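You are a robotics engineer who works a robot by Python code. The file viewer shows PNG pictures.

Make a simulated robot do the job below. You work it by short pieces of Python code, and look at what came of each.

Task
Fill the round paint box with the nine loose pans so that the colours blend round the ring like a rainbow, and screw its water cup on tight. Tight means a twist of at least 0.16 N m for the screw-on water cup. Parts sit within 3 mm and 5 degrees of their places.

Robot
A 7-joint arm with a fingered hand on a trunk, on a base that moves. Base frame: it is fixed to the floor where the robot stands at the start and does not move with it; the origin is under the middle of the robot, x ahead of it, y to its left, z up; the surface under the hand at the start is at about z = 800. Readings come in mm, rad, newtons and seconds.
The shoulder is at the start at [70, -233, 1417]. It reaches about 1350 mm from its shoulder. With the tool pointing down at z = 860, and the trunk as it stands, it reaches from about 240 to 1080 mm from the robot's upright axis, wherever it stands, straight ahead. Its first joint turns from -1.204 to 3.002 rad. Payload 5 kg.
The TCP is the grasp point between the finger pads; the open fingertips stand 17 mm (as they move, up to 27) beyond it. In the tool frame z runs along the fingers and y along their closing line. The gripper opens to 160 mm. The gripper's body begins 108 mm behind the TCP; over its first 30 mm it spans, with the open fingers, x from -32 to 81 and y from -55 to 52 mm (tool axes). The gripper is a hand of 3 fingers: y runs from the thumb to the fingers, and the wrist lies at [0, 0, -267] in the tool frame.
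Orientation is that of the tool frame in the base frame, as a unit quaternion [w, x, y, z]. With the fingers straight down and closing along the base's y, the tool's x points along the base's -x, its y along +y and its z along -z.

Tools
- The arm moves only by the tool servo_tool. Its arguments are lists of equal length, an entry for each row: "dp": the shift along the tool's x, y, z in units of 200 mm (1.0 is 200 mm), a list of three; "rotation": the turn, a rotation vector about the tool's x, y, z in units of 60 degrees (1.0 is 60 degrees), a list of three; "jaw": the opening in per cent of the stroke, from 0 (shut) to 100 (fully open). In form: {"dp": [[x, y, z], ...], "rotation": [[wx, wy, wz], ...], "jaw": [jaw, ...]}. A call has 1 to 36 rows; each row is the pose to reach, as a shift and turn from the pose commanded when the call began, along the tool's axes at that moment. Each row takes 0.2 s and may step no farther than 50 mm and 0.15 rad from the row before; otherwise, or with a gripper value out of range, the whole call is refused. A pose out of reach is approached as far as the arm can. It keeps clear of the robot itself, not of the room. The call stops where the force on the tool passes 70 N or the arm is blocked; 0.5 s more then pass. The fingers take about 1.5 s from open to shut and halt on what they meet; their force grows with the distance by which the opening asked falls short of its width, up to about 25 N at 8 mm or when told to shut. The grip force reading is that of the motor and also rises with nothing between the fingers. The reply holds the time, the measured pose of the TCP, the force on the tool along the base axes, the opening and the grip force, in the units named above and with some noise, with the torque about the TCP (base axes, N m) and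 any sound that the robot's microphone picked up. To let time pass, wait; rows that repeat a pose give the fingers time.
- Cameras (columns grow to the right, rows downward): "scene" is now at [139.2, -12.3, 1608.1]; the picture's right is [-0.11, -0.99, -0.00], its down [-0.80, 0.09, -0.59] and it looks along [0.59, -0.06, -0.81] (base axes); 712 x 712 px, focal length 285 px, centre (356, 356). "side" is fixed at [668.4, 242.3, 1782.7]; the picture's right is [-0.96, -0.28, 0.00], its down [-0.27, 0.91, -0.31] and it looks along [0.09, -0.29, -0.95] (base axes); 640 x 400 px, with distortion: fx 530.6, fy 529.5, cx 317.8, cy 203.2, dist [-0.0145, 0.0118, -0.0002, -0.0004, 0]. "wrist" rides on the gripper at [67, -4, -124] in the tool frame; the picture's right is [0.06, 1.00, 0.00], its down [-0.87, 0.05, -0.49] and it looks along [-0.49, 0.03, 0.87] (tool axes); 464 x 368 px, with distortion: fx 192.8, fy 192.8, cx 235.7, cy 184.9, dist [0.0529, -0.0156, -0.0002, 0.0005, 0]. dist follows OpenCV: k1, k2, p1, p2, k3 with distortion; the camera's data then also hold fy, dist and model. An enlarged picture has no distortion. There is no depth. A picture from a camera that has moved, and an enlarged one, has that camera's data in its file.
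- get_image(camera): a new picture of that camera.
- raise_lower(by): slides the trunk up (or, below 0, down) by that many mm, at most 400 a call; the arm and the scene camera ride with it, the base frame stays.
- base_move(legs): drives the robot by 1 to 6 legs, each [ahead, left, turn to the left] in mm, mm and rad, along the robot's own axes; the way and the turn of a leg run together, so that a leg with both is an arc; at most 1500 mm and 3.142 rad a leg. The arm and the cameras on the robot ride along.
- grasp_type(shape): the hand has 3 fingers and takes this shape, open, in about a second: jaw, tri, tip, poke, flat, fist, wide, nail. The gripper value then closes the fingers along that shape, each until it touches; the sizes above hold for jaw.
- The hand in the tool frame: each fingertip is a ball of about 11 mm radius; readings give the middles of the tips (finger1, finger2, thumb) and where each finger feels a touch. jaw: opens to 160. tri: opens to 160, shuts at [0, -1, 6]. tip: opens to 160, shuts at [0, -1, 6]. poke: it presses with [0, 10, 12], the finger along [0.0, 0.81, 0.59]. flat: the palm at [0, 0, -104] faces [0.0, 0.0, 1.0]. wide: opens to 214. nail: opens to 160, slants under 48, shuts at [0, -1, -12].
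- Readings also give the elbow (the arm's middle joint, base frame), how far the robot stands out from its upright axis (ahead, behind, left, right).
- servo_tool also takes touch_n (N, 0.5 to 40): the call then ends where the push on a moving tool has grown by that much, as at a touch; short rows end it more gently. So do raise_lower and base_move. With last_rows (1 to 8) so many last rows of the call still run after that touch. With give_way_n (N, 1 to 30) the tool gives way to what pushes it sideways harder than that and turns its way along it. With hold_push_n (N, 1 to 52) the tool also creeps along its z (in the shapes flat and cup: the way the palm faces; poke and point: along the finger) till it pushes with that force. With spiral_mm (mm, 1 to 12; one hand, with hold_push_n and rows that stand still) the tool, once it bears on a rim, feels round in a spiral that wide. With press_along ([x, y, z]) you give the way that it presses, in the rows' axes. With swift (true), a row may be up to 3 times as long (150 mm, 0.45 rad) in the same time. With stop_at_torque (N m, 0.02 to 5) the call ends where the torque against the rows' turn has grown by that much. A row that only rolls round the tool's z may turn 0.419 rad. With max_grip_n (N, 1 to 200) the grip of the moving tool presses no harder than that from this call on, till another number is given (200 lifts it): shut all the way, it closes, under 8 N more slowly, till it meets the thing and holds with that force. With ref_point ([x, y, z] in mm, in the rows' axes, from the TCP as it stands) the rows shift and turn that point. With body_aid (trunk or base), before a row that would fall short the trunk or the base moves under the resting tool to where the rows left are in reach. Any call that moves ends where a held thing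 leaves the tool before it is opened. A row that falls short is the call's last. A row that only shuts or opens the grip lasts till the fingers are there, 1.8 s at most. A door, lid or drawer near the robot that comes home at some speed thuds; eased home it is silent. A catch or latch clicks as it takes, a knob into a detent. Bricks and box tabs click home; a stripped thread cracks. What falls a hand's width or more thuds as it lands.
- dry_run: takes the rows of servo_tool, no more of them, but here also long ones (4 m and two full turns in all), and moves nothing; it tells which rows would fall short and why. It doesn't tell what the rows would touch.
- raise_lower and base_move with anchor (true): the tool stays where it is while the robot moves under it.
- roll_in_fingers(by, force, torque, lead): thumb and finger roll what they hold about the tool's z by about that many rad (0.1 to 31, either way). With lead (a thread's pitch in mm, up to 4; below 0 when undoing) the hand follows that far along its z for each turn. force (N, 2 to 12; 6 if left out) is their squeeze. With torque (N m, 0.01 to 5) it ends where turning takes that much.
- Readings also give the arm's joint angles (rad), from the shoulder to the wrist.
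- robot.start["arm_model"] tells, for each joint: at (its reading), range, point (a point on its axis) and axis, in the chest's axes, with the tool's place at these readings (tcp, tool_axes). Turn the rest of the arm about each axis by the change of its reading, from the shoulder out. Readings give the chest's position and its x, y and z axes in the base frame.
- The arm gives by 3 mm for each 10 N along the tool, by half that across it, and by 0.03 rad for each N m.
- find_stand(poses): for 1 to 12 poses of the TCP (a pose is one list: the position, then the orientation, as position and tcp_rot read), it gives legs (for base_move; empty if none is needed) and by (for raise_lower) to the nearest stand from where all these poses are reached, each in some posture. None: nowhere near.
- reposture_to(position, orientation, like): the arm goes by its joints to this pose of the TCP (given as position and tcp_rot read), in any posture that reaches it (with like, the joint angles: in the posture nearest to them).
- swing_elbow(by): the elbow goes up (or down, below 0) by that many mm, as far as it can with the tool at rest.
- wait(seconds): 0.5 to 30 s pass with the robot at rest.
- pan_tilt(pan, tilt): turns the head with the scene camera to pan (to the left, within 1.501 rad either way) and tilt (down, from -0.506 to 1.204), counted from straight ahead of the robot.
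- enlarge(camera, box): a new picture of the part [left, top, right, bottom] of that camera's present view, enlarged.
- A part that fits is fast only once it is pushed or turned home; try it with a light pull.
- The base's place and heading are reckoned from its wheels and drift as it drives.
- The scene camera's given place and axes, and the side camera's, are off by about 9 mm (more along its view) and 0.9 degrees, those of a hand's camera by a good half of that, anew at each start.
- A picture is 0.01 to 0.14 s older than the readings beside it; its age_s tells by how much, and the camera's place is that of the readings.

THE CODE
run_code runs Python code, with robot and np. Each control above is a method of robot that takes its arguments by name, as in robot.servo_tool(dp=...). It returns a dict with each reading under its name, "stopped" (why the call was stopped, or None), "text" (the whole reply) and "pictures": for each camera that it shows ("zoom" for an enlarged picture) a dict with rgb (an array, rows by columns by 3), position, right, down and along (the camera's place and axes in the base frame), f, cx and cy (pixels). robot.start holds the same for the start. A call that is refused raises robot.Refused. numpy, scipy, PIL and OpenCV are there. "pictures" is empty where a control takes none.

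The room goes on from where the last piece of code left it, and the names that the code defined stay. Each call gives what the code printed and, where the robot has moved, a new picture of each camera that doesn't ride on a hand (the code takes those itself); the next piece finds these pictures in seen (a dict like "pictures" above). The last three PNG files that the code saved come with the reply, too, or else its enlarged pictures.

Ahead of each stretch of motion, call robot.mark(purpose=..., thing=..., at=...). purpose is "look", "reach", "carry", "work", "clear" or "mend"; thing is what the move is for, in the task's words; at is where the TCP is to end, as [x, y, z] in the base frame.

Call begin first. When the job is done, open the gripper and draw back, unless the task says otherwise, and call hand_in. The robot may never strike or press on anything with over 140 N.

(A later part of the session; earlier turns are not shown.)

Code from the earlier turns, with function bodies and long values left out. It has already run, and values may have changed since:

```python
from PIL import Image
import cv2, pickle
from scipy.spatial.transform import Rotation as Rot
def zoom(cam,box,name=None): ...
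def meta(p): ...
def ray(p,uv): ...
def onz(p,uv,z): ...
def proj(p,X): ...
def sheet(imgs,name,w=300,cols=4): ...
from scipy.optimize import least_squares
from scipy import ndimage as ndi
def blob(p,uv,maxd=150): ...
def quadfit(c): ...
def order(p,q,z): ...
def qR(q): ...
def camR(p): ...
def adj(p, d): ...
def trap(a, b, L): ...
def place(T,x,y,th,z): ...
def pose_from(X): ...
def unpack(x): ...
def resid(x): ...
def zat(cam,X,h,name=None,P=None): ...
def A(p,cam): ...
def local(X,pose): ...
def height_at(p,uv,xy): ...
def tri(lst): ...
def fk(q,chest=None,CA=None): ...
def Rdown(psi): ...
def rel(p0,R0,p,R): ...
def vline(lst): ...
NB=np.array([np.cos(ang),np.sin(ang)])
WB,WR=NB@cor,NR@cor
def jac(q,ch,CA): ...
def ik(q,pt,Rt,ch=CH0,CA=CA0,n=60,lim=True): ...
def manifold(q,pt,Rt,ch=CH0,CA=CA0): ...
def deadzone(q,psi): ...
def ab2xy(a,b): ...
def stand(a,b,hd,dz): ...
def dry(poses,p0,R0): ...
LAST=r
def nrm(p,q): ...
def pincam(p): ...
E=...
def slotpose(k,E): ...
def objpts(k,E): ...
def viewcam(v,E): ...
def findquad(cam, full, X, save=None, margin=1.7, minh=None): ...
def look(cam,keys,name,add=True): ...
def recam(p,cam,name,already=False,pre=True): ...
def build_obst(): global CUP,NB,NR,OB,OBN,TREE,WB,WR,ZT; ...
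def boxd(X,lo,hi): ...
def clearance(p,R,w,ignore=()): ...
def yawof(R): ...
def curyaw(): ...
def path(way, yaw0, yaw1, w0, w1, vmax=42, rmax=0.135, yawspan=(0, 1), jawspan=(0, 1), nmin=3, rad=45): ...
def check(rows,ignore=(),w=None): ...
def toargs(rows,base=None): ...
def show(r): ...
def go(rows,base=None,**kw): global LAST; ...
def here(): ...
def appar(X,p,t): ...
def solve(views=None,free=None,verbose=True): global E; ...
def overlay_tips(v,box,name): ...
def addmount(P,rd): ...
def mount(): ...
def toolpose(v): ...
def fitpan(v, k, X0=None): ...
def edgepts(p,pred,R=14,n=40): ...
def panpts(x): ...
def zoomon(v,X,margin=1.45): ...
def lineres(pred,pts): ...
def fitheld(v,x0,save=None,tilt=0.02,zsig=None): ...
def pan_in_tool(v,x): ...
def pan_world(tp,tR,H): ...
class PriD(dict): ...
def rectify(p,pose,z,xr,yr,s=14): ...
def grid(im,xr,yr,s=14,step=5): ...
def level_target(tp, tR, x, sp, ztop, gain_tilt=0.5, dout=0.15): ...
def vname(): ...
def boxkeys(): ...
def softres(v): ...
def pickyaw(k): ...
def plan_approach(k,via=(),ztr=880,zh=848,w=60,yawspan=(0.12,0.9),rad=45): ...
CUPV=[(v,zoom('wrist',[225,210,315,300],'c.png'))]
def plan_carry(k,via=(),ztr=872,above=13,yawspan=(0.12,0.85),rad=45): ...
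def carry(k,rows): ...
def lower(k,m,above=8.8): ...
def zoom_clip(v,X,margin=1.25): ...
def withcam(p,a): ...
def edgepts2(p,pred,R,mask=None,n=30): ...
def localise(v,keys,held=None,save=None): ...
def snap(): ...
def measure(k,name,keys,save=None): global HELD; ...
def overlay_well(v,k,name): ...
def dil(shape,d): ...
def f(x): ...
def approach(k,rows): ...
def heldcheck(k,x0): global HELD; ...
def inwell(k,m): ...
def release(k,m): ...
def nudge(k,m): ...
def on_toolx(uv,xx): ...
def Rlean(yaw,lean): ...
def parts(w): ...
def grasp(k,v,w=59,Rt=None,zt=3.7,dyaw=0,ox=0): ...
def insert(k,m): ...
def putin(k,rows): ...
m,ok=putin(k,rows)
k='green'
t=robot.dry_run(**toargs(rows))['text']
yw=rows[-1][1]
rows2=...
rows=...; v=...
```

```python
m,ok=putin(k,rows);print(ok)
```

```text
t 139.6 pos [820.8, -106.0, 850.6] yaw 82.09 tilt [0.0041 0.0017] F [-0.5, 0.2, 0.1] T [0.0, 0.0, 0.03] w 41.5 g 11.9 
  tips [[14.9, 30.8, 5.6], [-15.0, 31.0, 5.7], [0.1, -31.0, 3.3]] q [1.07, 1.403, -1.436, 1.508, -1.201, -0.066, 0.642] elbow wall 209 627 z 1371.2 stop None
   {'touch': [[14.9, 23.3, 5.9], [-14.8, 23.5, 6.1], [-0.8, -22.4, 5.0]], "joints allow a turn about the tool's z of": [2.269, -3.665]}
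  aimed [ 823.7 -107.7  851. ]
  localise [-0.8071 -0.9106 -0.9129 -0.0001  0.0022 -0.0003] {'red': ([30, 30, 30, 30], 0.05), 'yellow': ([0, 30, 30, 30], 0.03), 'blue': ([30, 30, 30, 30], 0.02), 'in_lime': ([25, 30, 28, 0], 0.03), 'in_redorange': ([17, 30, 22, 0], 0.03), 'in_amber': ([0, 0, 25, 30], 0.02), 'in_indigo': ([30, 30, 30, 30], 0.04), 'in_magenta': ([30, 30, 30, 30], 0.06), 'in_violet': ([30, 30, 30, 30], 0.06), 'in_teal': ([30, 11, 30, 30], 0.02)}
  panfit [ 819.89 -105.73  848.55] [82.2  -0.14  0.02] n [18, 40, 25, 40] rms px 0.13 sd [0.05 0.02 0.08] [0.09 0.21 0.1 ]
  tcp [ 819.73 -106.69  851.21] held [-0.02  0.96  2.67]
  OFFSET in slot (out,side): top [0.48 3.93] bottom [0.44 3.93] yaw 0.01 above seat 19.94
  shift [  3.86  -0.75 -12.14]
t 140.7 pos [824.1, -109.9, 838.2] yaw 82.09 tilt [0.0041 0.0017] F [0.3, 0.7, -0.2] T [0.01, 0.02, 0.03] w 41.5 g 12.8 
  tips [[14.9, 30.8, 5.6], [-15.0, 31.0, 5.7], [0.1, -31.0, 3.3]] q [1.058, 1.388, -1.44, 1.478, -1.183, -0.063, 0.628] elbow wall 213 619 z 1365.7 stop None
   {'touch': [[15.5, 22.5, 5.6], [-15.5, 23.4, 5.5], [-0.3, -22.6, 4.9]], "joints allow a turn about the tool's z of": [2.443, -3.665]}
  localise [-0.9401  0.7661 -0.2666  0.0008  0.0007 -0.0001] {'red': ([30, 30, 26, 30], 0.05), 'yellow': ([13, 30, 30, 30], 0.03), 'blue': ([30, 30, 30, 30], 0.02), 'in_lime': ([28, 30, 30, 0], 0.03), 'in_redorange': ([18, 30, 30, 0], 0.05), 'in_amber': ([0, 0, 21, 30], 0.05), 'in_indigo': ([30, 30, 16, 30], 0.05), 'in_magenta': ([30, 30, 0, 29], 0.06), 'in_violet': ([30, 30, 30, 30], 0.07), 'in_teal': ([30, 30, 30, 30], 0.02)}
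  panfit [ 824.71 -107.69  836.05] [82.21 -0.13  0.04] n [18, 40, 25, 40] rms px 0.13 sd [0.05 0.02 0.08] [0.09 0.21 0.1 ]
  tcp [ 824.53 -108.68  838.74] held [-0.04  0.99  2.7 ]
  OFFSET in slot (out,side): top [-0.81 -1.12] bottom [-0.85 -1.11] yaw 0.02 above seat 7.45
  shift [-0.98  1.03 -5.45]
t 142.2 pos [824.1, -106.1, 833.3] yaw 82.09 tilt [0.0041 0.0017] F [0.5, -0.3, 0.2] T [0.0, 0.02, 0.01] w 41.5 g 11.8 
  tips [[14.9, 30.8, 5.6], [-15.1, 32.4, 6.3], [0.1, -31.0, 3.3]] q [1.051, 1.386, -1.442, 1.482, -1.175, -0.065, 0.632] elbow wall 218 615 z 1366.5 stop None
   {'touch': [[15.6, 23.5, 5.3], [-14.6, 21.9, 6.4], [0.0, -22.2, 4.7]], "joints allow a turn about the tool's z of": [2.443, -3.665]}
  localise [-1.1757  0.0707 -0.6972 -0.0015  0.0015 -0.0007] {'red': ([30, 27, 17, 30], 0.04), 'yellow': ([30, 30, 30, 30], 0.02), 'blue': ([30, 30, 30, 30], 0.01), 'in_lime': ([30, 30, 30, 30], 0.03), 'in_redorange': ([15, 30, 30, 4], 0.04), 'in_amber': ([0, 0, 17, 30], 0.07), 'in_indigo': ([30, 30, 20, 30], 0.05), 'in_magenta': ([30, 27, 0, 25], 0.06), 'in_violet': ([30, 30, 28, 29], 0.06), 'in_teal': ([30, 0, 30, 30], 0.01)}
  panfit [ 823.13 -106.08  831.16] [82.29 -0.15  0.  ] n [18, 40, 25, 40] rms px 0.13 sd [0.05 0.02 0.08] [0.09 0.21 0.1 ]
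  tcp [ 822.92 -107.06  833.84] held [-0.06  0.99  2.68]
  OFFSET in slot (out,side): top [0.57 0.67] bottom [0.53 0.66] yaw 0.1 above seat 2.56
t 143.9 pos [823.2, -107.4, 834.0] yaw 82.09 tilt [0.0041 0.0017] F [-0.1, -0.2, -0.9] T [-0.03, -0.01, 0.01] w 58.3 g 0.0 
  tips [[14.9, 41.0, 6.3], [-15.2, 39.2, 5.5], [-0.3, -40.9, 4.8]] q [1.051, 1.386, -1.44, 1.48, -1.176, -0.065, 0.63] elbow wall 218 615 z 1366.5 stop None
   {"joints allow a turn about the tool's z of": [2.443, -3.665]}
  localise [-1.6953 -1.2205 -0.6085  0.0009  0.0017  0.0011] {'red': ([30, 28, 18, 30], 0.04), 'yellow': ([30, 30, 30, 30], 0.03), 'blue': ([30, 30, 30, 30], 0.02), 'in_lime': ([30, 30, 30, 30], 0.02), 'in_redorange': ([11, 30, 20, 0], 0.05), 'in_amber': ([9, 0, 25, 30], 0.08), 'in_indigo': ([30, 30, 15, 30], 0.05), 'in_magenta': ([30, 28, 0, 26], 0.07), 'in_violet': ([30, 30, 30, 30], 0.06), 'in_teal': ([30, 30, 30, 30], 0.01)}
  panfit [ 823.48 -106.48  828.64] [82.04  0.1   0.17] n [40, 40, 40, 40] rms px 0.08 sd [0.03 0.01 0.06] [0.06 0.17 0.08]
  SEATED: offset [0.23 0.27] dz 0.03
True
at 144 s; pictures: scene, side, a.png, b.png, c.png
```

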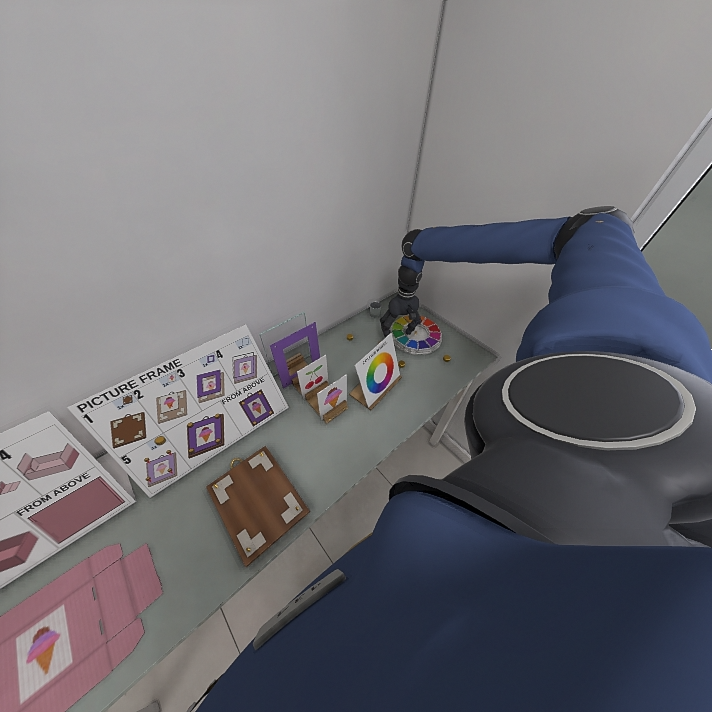

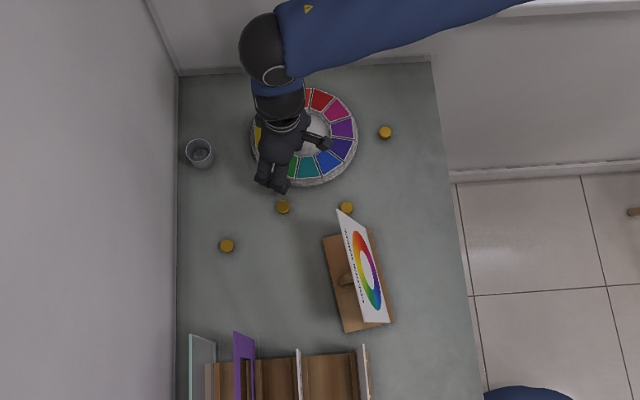

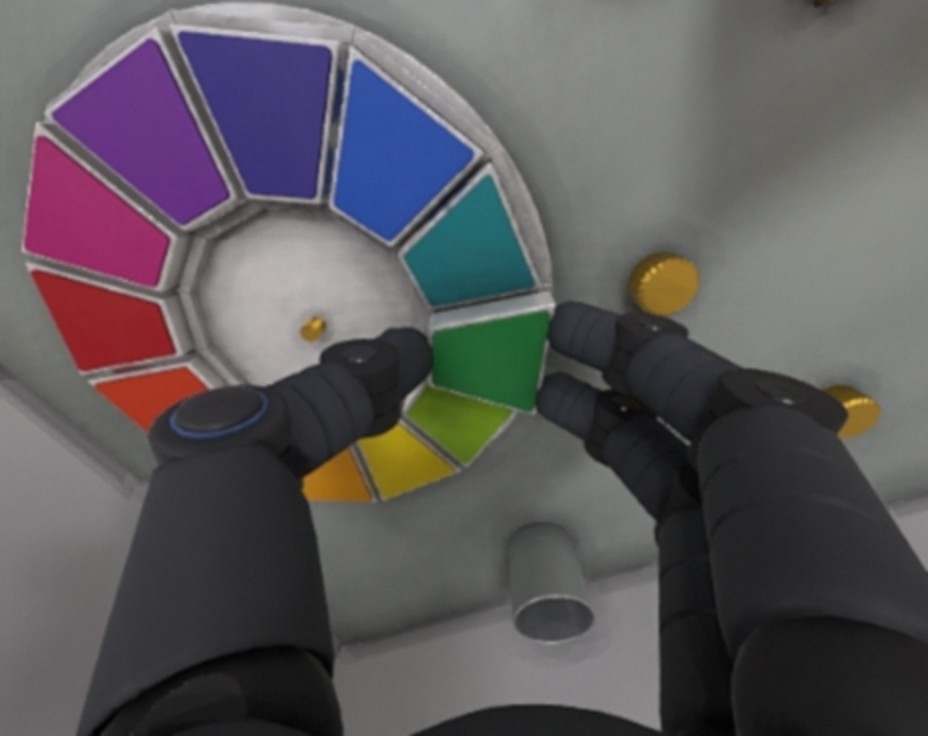

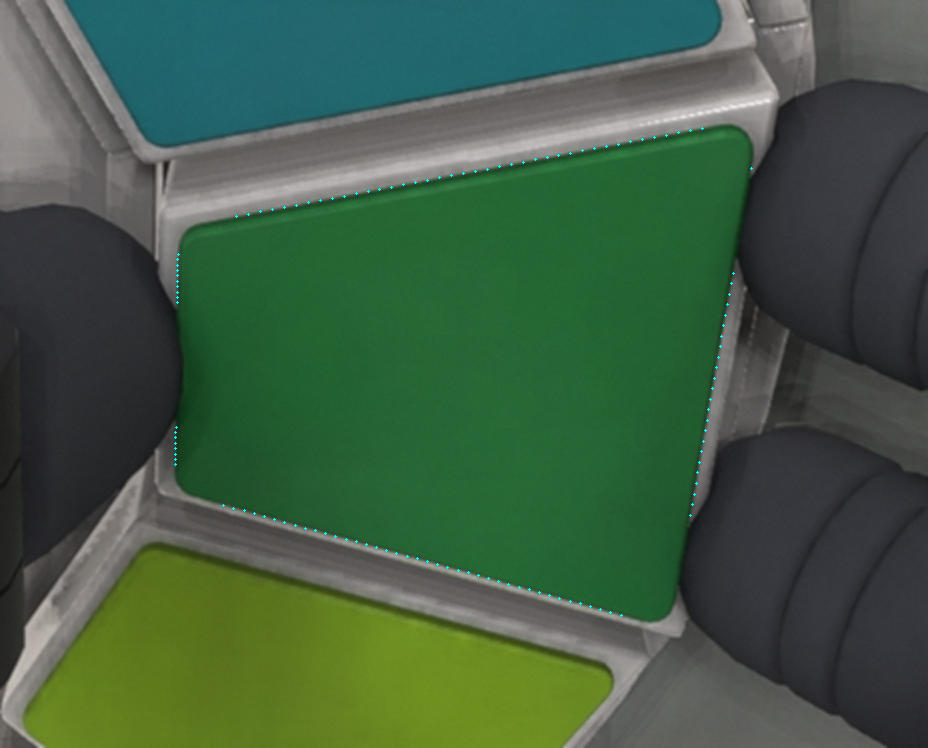

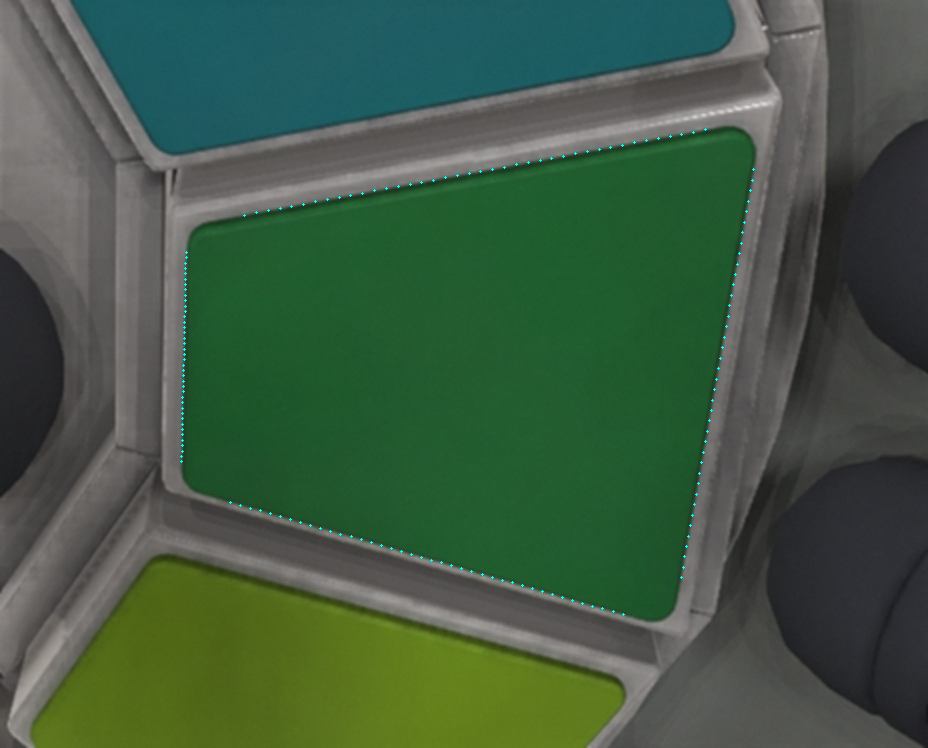

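```python
v=snap();localise(v,boxkeys())
def zoom_pt(v,X,half):
    a=viewcam(v,E);full=withcam(v['full'],a);u=proj(full,X);H,W=full['rgb'].shape[:2];hw=half*W/H
    l=np.clip(u[0]-hw,0,W-2*hw);t=np.clip(u[1]-half,0,H-2*half)
    return withcam(zoom(v['cam'],[l,t,l+2*hw,t+2*half]),a)
pc=zoom_pt(v,CUP-[0,0,22],42);pst=zoom_pt(v,np.r_[E['box'][:2],818],20)
CV=[withcam(p,viewcam(vv,E)) for vv,p in CUPV]+[pc]
def circ(c,r,n=72,tilt=(0,0)):
    t=np.linspace(0,2*np.pi,n,endpoint=False);return np.c_[r*np.cos(t),r*np.sin(t),0*t]@Rot.from_rotvec([tilt[0],tilt[1],0]).as_matrix().T+c
def ridge(p,c,r,R,tilt=(0,0),thr=12):
    g=cv2.GaussianBlur(p['rgb'].astype(np.float32).mean(2),(0,0),1.0);P=proj(p,circ(c,r,120,tilt));T=np.roll(P,-1,0)-np.roll(P,1,0);N=np.c_[T[:,1],-T[:,0]];N/=np.linalg.norm(N,axis=1,keepdims=True)
    ss=np.arange(-R-5,R+5.01,0.25);out=[]
    for a,n in zip(P,N):
        xy=a+ss[:,None]*n-0.5
        if xy.min()<1 or xy[:,0].max()>g.shape[1]-2 or xy[:,1].max()>g.shape[0]-2: continue
        pr=ndi.map_coordinates(g,[xy[:,1],xy[:,0]],order=1);sc=pr[20:-20]-np.maximum(pr[:-40],pr[40:]);j=sc.argmax()
        if sc[j]>thr: out.append(a+n*ss[20+j])
    return np.array(out)
x=np.r_[CUP,23.5]
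for R in (22,8,5):
    pts=[ridge(p,x[:3],x[3],R,thr=8) for p in CV]
    def f(x): return np.concatenate([np.linalg.norm(onz(p,q,x[2])[:,:2]-x[:2],axis=1)-x[3] for p,q in zip(CV,pts)])
    S=least_squares(f,x,loss='soft_l1',f_scale=0.3);x=S.x;print(x.round(2),[len(q) for q in pts],np.median(np.abs(S.fun)).round(2))
CUPX=x
ims=[]
for p in CV:
    im=cv2.resize(np.clip((p['rgb']/255.)**0.7*255,0,255).astype(np.uint8),None,fx=2,fy=2,interpolation=cv2.INTER_CUBIC)
    for zz,rr in ((x[2],x[3]),(800.1,x[3]+0.5)):
        for q in proj(p,circ(np.r_[x[:2],zz],rr))*2: cv2.circle(im,(int(q[0]),int(q[1])),2,(255,0,0),-1)
    ims.append(im)
im=cv2.resize(pst['rgb'],None,fx=2,fy=2,interpolation=cv2.INTER_CUBIC)
for zz in (812,824):
    for q in proj(pst,circ(np.r_[E['box'][:2],zz],4,24))*2: cv2.circle(im,(int(q[0]),int(q[1])),2,(255,0,0),-1)
sheet(ims+[im],'a.png',w=760,cols=2)
print(WB-NB@x[:2])
```

```text
localise [-1.6941 -1.2257 -0.605   0.0009  0.0017  0.0011] {'red': ([30, 28, 18, 30], 0.04), 'yellow': ([30, 30, 30, 30], 0.03), 'blue': ([30, 30, 30, 30], 0.02), 'in_lime': ([30, 30, 30, 30], 0.02), 'in_redorange': ([11, 30, 20, 0], 0.05), 'in_amber': ([10, 0, 25, 30], 0.08), 'in_indigo': ([30, 30, 15, 30], 0.05), 'in_magenta': ([30, 28, 0, 26], 0.06), 'in_violet': ([30, 30, 30, 30], 0.06), 'in_teal': ([30, 30, 30, 30], 0.02), 'in_green': ([30, 30, 30, 30], 0.01)}
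[990.54 -75.69 850.95  23.21] [114, 116, 71] 0.11
[990.53 -75.69 850.95  23.2 ] [115, 116, 70] 0.11
[990.53 -75.7  850.95  23.2 ] [115, 116, 70] 0.11
53.94673465073299
at 144 s; pictures: a.png
```

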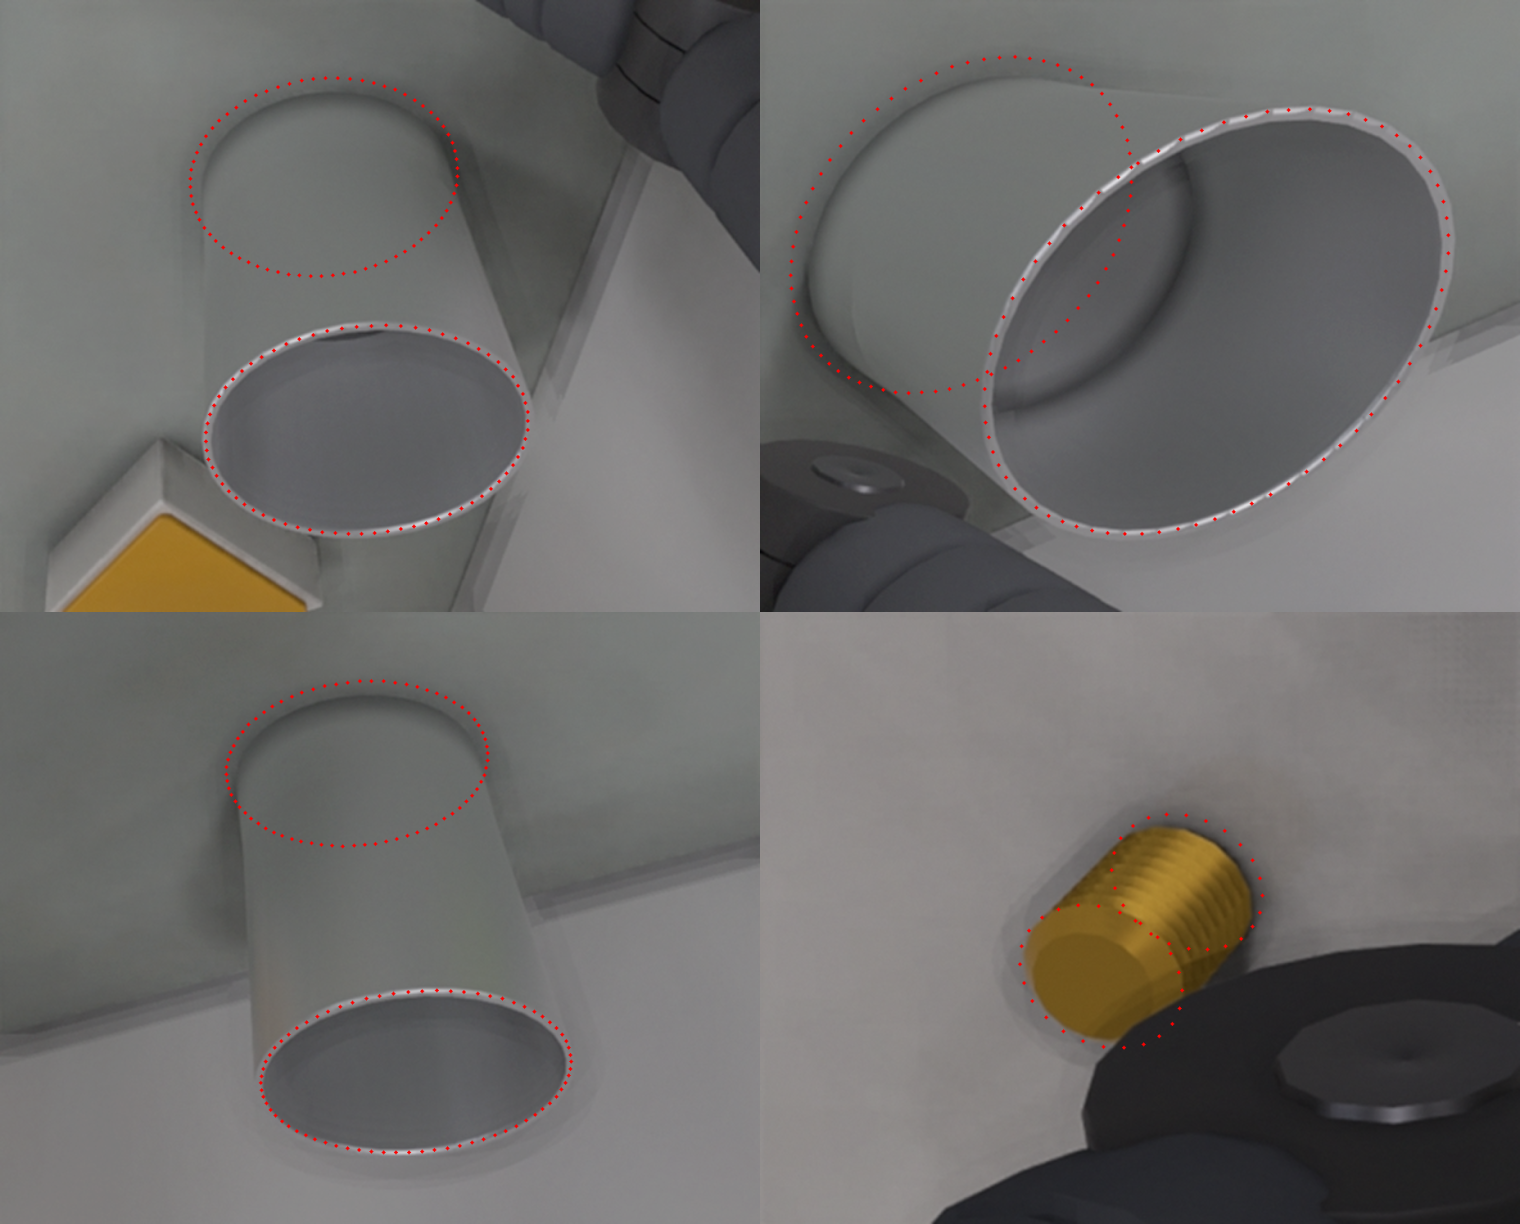

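```python
e1=onz(CV[0],np.array([(612,190),(560,325),(470,570.)])*464/760,800.1);print('table edge from cup',(e1[:,:2]-CUPX[:2])@NB)
CUP=CUPX[:3].copy();YC=np.arctan2(NB[1],NB[0])+np.pi/2;LEAN=np.radians(3.5);RC=Rlean(YC,LEAN)
gp=np.r_[CUP[:2],836.0];tgrip=gp-RC@[0,1.8,6]
print(tgrip,clearance(tgrip,RC,68,ignore=('cup',)))
hov=tgrip-RC[:,2]*36-np.r_[NB,0]*4;h=here()
base_rows=path([h,np.r_[h[:2],880],np.r_[hov[:2]-NB*30,888],hov],curyaw(),YC,59.5,70,yawspan=(0.12,0.7),vmax=32,rad=35)
n=len(base_rows);rows=[(p,Rlean(y,LEAN*np.clip((i-0.5)/(0.6*n),0,1)),w) for i,(p,y,w) in enumerate(base_rows)]
print([(p.round().tolist(),round(clearance(p,R,w)[0]),clearance(p,R,w)[1]) for p,R,w in rows])
print(robot.dry_run(**toargs(rows))['text'])
```

```text
table edge from cup [51.60531879 51.40200409 51.90648846]
[990.83305897 -77.50848536 841.98880879] (np.float64(9.43059841651359), 'block-backwall')
[([823.0, -107.0, 846.0], 16, 'tips-knob'), ([827.0, -107.0, 868.0], 34, 'tips-knob'), ([850.0, -104.0, 881.0], 47, 'tips-knob'), ([873.0, -101.0, 883.0], 54, 'tips-knob'), ([896.0, -98.0, 884.0], 57, 'tips-cup'), ([924.0, -95.0, 886.0], 38, 'tips-cup'), ([953.0, -90.0, 886.0], 23, 'tips-cup'), ([975.0, -84.0, 882.0], 16, 'ttip-cup'), ([985.0, -80.0, 878.0], 13, 'ttip-cup')]
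every row is in reach
fingertips at the last pose, as now bent (base frame): [[959.0, -48.0, 872.0], [987.0, -38.0, 874.0], [1001.0, -118.0, 874.0]]
at 144 s; pictures: scene, side
```

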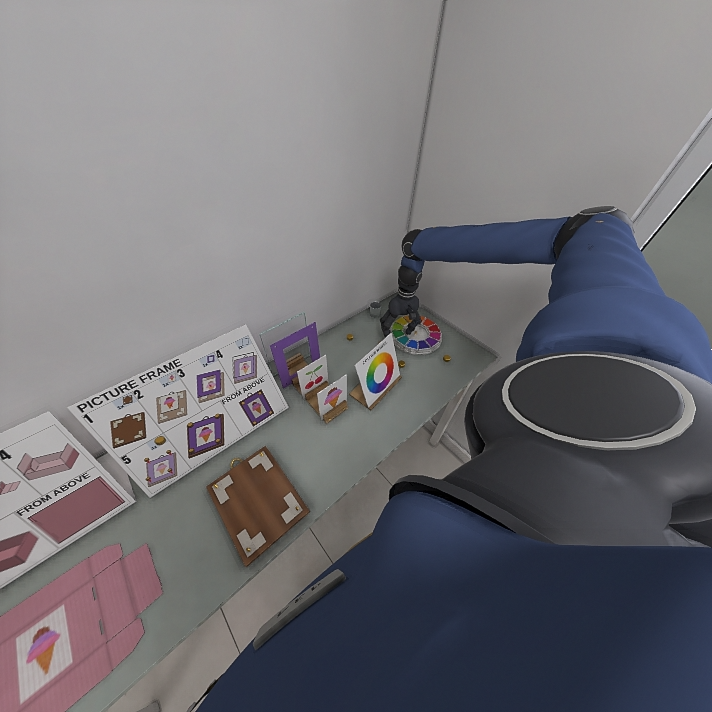

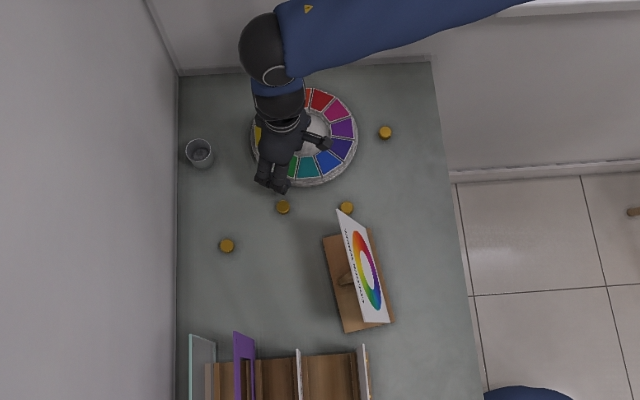

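```python
robot.mark(purpose='reach',thing='water cup',at=[float(a) for a in tgrip])
go(rows)
def fitcup(v,x0,freetilt=False,save=None,R0=22):
    a=viewcam(v,E);p=zoomon(v,circ(x0[:3],24.5,16),1.25);x=np.array(x0,float)
    def pl(q,x):
        Rm=Rot.from_rotvec([x[3],x[4],0]).as_matrix();n=Rm[:,2];d=ray(p,q);t=((x[:3]-p['position'])@n)/(d@n);return np.linalg.norm(p['position']+t[:,None]*d-x[:3],axis=1)-CUPX[3]
    for R in (R0,8,5):
        q=ridge(p,x[:3],CUPX[3],R,x[3:5],thr=8)
        S=least_squares(lambda x:np.r_[pl(q,x)/0.08,(x[3:]-x0[3:])/(0.03 if freetilt else 0.001)],x,loss='soft_l1');x=S.x
    sd=np.sqrt(np.diag(np.linalg.pinv(S.jac.T@S.jac)))
    print('  cup rim',x[:3].round(2),'tilt',np.degrees(x[3:]).round(2),'n',len(q),'res',np.median(np.abs(pl(q,x))).round(3),'sd',sd[:3].round(2),np.degrees(sd[3:]).round(2))
    if save:
        im=cv2.resize(np.clip((p['rgb']/255.)**0.7*255,0,255).astype(np.uint8),None,fx=2,fy=2,interpolation=cv2.INTER_CUBIC)
        for u in q*2: cv2.circle(im,(int(u[0]),int(u[1])),1,(255,0,0),-1)
        n=Rot.from_rotvec([x[3],x[4],0]).as_matrix()[:,2]
        for u in proj(p,circ(x[:3]-50.5*n,22,60,x[3:5]))*2: cv2.circle(im,(int(u[0]),int(u[1])),1,(0,255,0),-1)
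        Image.fromarray(im).save(save)
    return x
v=snap();xc=fitcup(v,np.r_[CUP,0,0],save='b.png');xf=fitcup(v,xc,True)
tp,tR=toolpose(v);print(tp,tR[:,2],clearance(tp,tR,70,ignore=('cup',)))
Image.fromarray(v['full']['rgb']).resize((928,736),Image.BICUBIC).save('a.png')
zoom('side',[120,60,280,200],'c.png');
```

```text
t 146.2 pos [986.0, -79.9, 877.9] yaw 110.65 tilt [0.0463 0.0247] F [0.2, -0.6, 0.2] T [0.0, 0.05, 0.0] w 68.8 g 0.1 
  tips [[15.0, 44.6, 6.2], [-14.6, 45.2, 4.9], [-0.5, -46.0, 5.1]] q [1.244, 1.148, -1.471, 1.04, -1.274, -0.009, -0.063] elbow wall 268 493 z 1347.0 stop None
   {"joints allow a turn about the tool's z of": [3.142, -3.142]}
  cup rim [989.33 -74.3  851.48] tilt [-0.01  0.01] n 120 res 0.038 sd [0.03 0.02 0.07] [0.05 0.05]
  cup rim [989.3 -74.3 851.5] tilt [-0.09  0.03] n 120 res 0.039 sd [0.04 0.03 0.09] [0.11 0.11]
[984.50281606 -79.25820911 878.13191906] [ 0.04800751  0.02596694 -0.99850939] (np.float64(15.062299125341497), 'block-backwall')
at 146 s; pictures: scene, side, b.png, a.png, c.png
```

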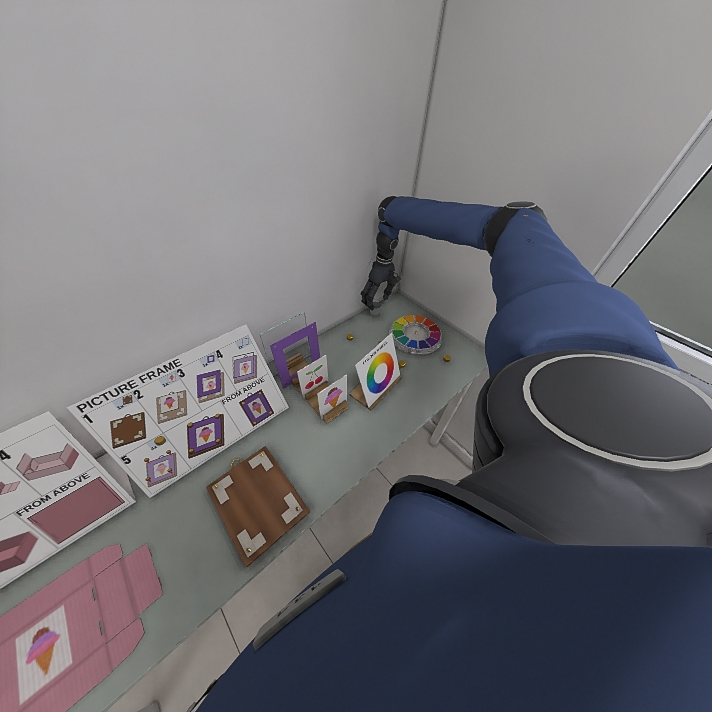

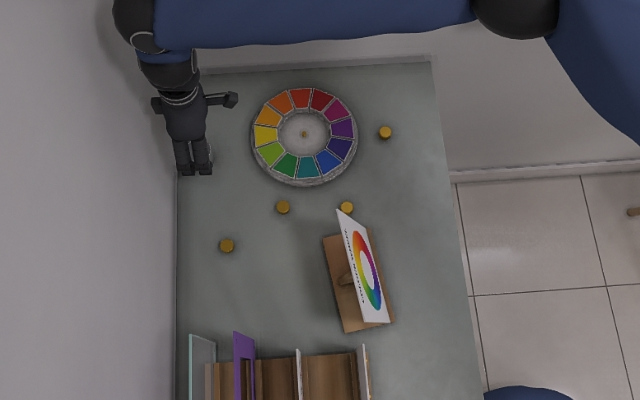

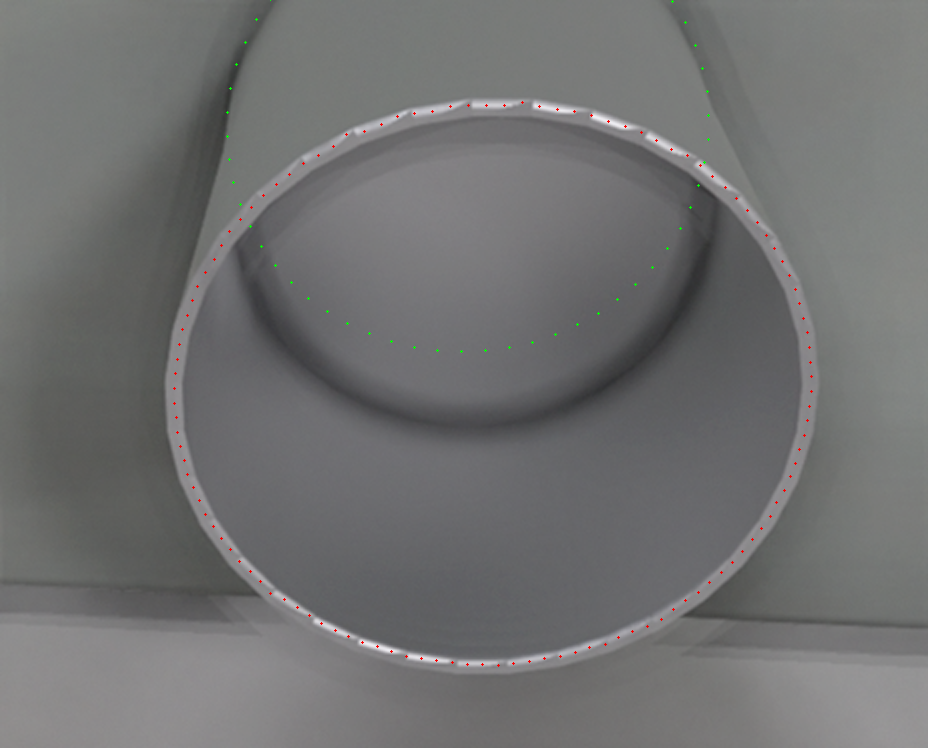

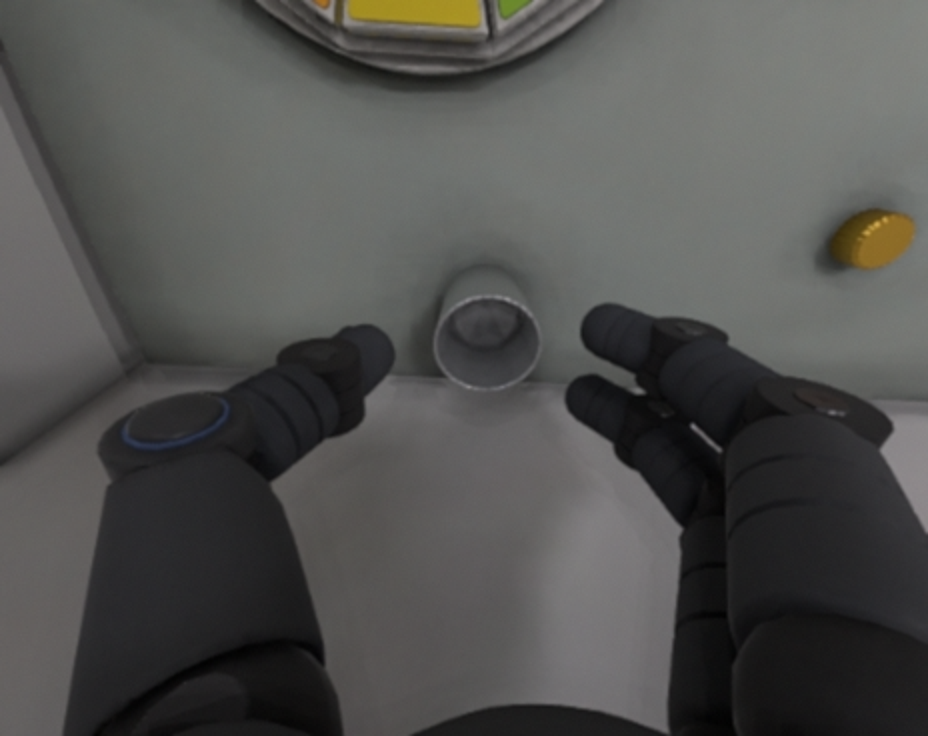

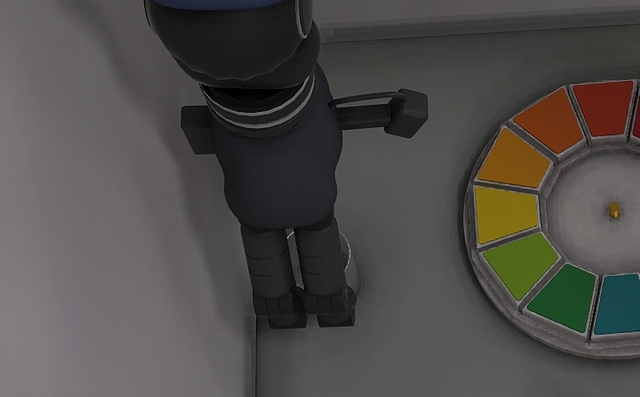

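```python
tg=np.r_[xc[:2],xc[2]-15]-tR@[0,1.8,6];d=tg-tp;print(d,clearance(tg,tR,68,ignore=('cup',)))
rows=[(tp+d*[a,a,b],tR,w) for a,b,w in ((0.5,0.18,70),(0.85,0.48,69),(1,0.76,66),(1,0.94,64),(1,1,62))]+[(tg,tR,0)]*2
go(rows,base=(tp,tR),max_grip_n=15)
v=snap();xf=fitcup(v,xc,True,'b.png');tp,tR=toolpose(v)
def cup_in_tool(v,x):
    tp,tR=toolpose(v);return tR.T@(x[:3]-tp),tR.T@Rot.from_rotvec([x[3],x[4],0]).as_matrix()[:,2]
def cup_world(tp,tR,H):
    n=tR@H[1];ax=np.cross([0,0,1],n);return np.r_[tp+tR@H[0],ax[:2]]
HC=cup_in_tool(v,xf);print(HC,tp,tR[:,2])
```

```text
[  5.17801602   3.11964642 -35.67872037] (np.float64(9.109592545303826), 'block-backwall')
t 149.3 pos [991.3, -76.6, 842.7] yaw 110.76 tilt [0.0502 0.0255] F [0.1, -0.7, 0.0] T [-0.04, 0.0, 0.02] w 37.2 g 15.3 
  tips [[14.9, 28.7, 6.7], [-15.4, 28.6, 6.0], [0.0, -29.9, 3.5]] q [1.201, 1.115, -1.475, 0.99, -1.223, -0.002, -0.08] elbow wall 278 482 z 1330.5 stop None
   {'mean force': [-0.35, -0.18, -0.1], 'touch': [[11.3, 22.4, 5.8], [-10.5, 21.7, 6.2], [0.1, -20.6, 4.8]], "joints allow a turn about the tool's z of": [3.316, -3.316]}
  cup rim [990.11 -73.91 851.57] tilt [-0.38 -0.97] n 120 res 0.061 sd [0.05 0.03 0.09] [0.11 0.11]
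(array([-0.97205752,  2.72430412, -8.12391679]), array([-0.0430242 ,  0.01715843, -0.99892668])) [990.58281104 -76.60022783 843.39153259] [ 0.05116841  0.02457608 -0.9983876 ]
at 149 s; pictures: scene, side, b.png
```

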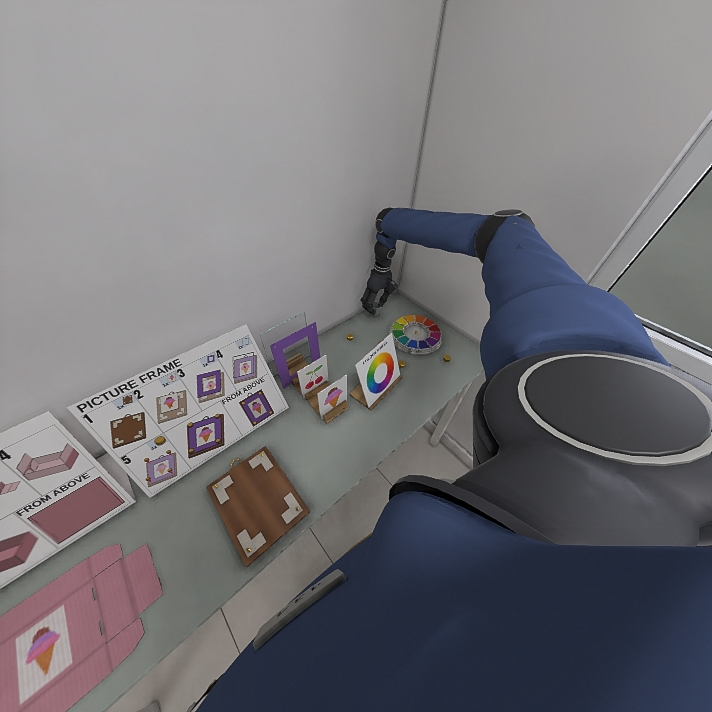

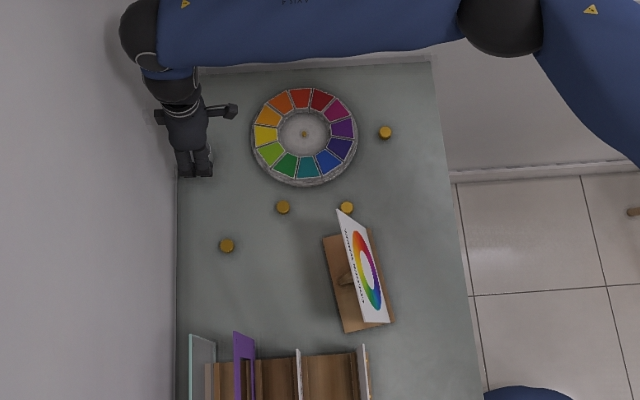

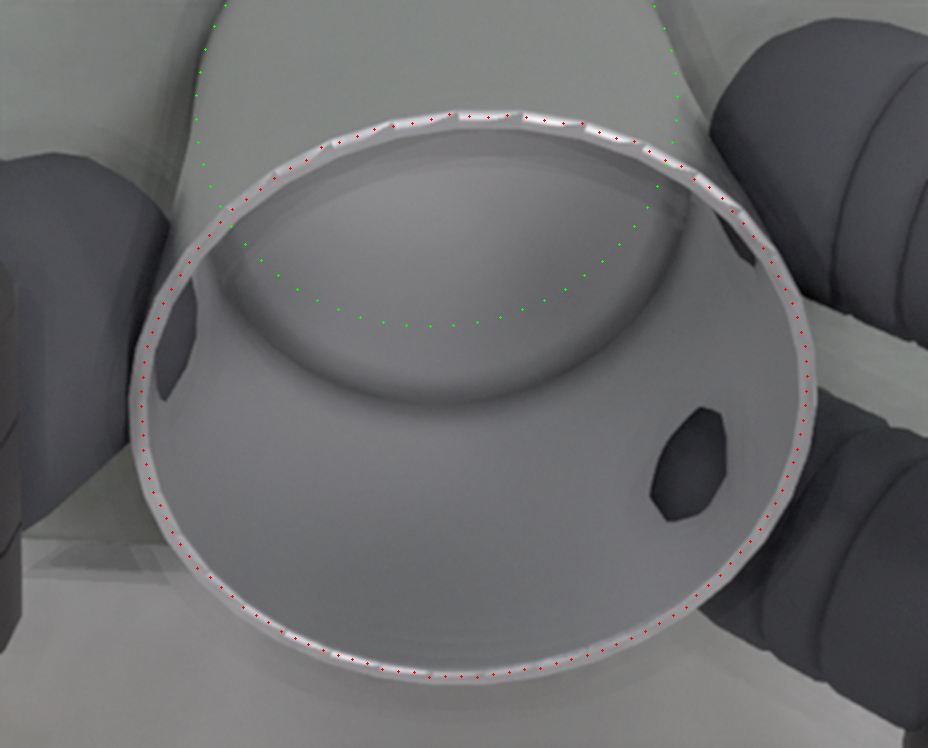

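```python
HCUP=50.5;BC=E['box'][:2].copy()
def levelR(tR,H):
    n=tR@H[1];ax=np.cross(n,[0,0,1]);return Rot.from_rotvec(ax).as_matrix()@tR
def Rz(a): return Rot.from_euler('z',a).as_matrix()
RL=levelR(tR,HC);y0=curyaw();y1=np.radians(262)
Rend=Rz(y1-y0)@RL;hov=np.r_[BC,829+HCUP]-Rend@HC[0];h=tp
br=path([h,np.r_[h[:2]-NB*3,892],np.r_[hov[:2],895],hov],y0,y1,0,0,yawspan=(0.27,0.93),rad=30)
rows=[(p,Rz(y-y0)@(tR if i<2 else RL),0) for i,(p,y,w) in enumerate(br)]
print([(p.round().tolist(),round(clearance(p,R,45,ignore=('cup',))[0])) for p,R,w in rows])
t=robot.dry_run(**toargs(rows,(tp,tR)))['text'];print(t)
if 'every row' in t and min(clearance(p,R,45,ignore=('cup',))[0] for p,R,w in rows)>7:
    robot.mark(purpose='carry',thing='water cup',at=[float(a) for a in hov-[0,0,6]])
    go(rows,base=(tp,tR))
    def cupmeasure(save='b.png'):
        global HC
        v=snap();tp,tR=toolpose(v);xw=cup_world(tp,tR,HC)
        # pans hidden by the cup are left out
        localise(v,boxkeys());tp,tR=toolpose(v);xw=fitcup(v,cup_world(tp,tR,HC),True,save,R0=14);HC=cup_in_tool(v,xw)
        n=tR@HC[1];bot=xw[:3]-HCUP*n
        print('  CUP bottom offset',(bot[:2]-BC).round(2),'z',bot[2].round(2),'rim offset',(xw[:2]-BC).round(2),'tcp offset',(tp[:2]-BC).round(2),'in tool',HC[0].round(2),HC[1].round(3))
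        return v,tp,tR,xw
    m=cupmeasure()
    Image.fromarray(m[0]['full']['rgb']).resize((928,736),Image.BICUBIC).save('a.png')
    zoom('scene',[385,290,450,355],'c.png')
```

```text
[([990.0, -77.0, 860.0], 10), ([978.0, -83.0, 888.0], 23), ([955.0, -97.0, 893.0], 47), ([945.0, -103.0, 893.0], 57), ([937.0, -107.0, 893.0], 66), ([929.0, -112.0, 893.0], 71), ([923.0, -116.0, 893.0], 74), ([916.0, -119.0, 893.0], 78), ([910.0, -123.0, 893.0], 82), ([904.0, -126.0, 893.0], 87), ([898.0, -130.0, 894.0], 93), ([892.0, -133.0, 894.0], 91), ([887.0, -137.0, 894.0], 89), ([881.0, -140.0, 894.0], 90), ([875.0, -143.0, 894.0], 90), ([869.0, -147.0, 894.0], 89), ([863.0, -150.0, 894.0], 89), ([857.0, -154.0, 894.0], 91), ([850.0, -158.0, 894.0], 95), ([843.0, -162.0, 895.0], 100), ([835.0, -167.0, 894.0], 101), ([825.0, -172.0, 893.0], 101), ([816.0, -178.0, 887.0], 100), ([815.0, -179.0, 871.0], 96)]
every row is in reach
fingertips at the last pose, as now bent (base frame): [[827.0, -210.0, 865.0], [797.0, -206.0, 866.0], [820.0, -150.0, 866.0]]
t 154.7 pos [816.9, -179.5, 869.4] yaw 261.99 tilt [-0.0467 -0.0087] F [0.1, -0.6, -1.2] T [0.0, -0.03, -0.02] w 37.4 g 14.9 
  tips [[14.9, 28.7, 6.7], [-15.4, 28.6, 6.0], [0.0, -29.9, 3.5]] q [1.299, 1.438, -1.684, 1.41, -1.232, 0.026, -2.608] elbow wall 210 636 z 1394.6 stop None
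   {'touch': [[10.6, 21.9, 6.8], [-12.1, 21.8, 5.8], [0.2, -20.8, 4.7]], "joints allow a turn about the tool's z of": [5.585, -0.349]}
  localise [ 0.1242 -1.0691 -0.3039 -0.0002  0.0013  0.0004] {'red': ([0, 0, 18, 30], 0.04), 'yellow': ([30, 30, 30, 30], 0.03), 'blue': ([27, 0, 29, 30], 0.05), 'in_orange': ([30, 30, 30, 30], 0.05), 'in_lime': ([30, 30, 30, 30], 0.03), 'in_redorange': ([30, 30, 30, 30], 0.03), 'in_amber': ([30, 30, 30, 30], 0.08), 'in_indigo': ([0, 29, 30, 24], 0.02), 'in_magenta': ([14, 0, 0, 0], 0.1), 'in_violet': ([0, 24, 28, 0], 0.03), 'in_teal': ([0, 11, 0, 0], 0.01), 'in_green': ([30, 30, 30, 16], 0.03)}
  cup rim [ 815.76 -182.02  878.06] tilt [0.23 0.45] n 106 res 0.093 sd [0.05 0.02 0.09] [0.13 0.15]
  CUP bottom offset [ 1.84 -0.8 ] z 827.56 rim offset [ 2.23 -1.01] tcp offset [3.33 1.46] in tool [-1.12  2.73 -8.02] [-0.038  0.02  -0.999]
at 155 s; pictures: scene, side, b.png, a.png, c.png
```

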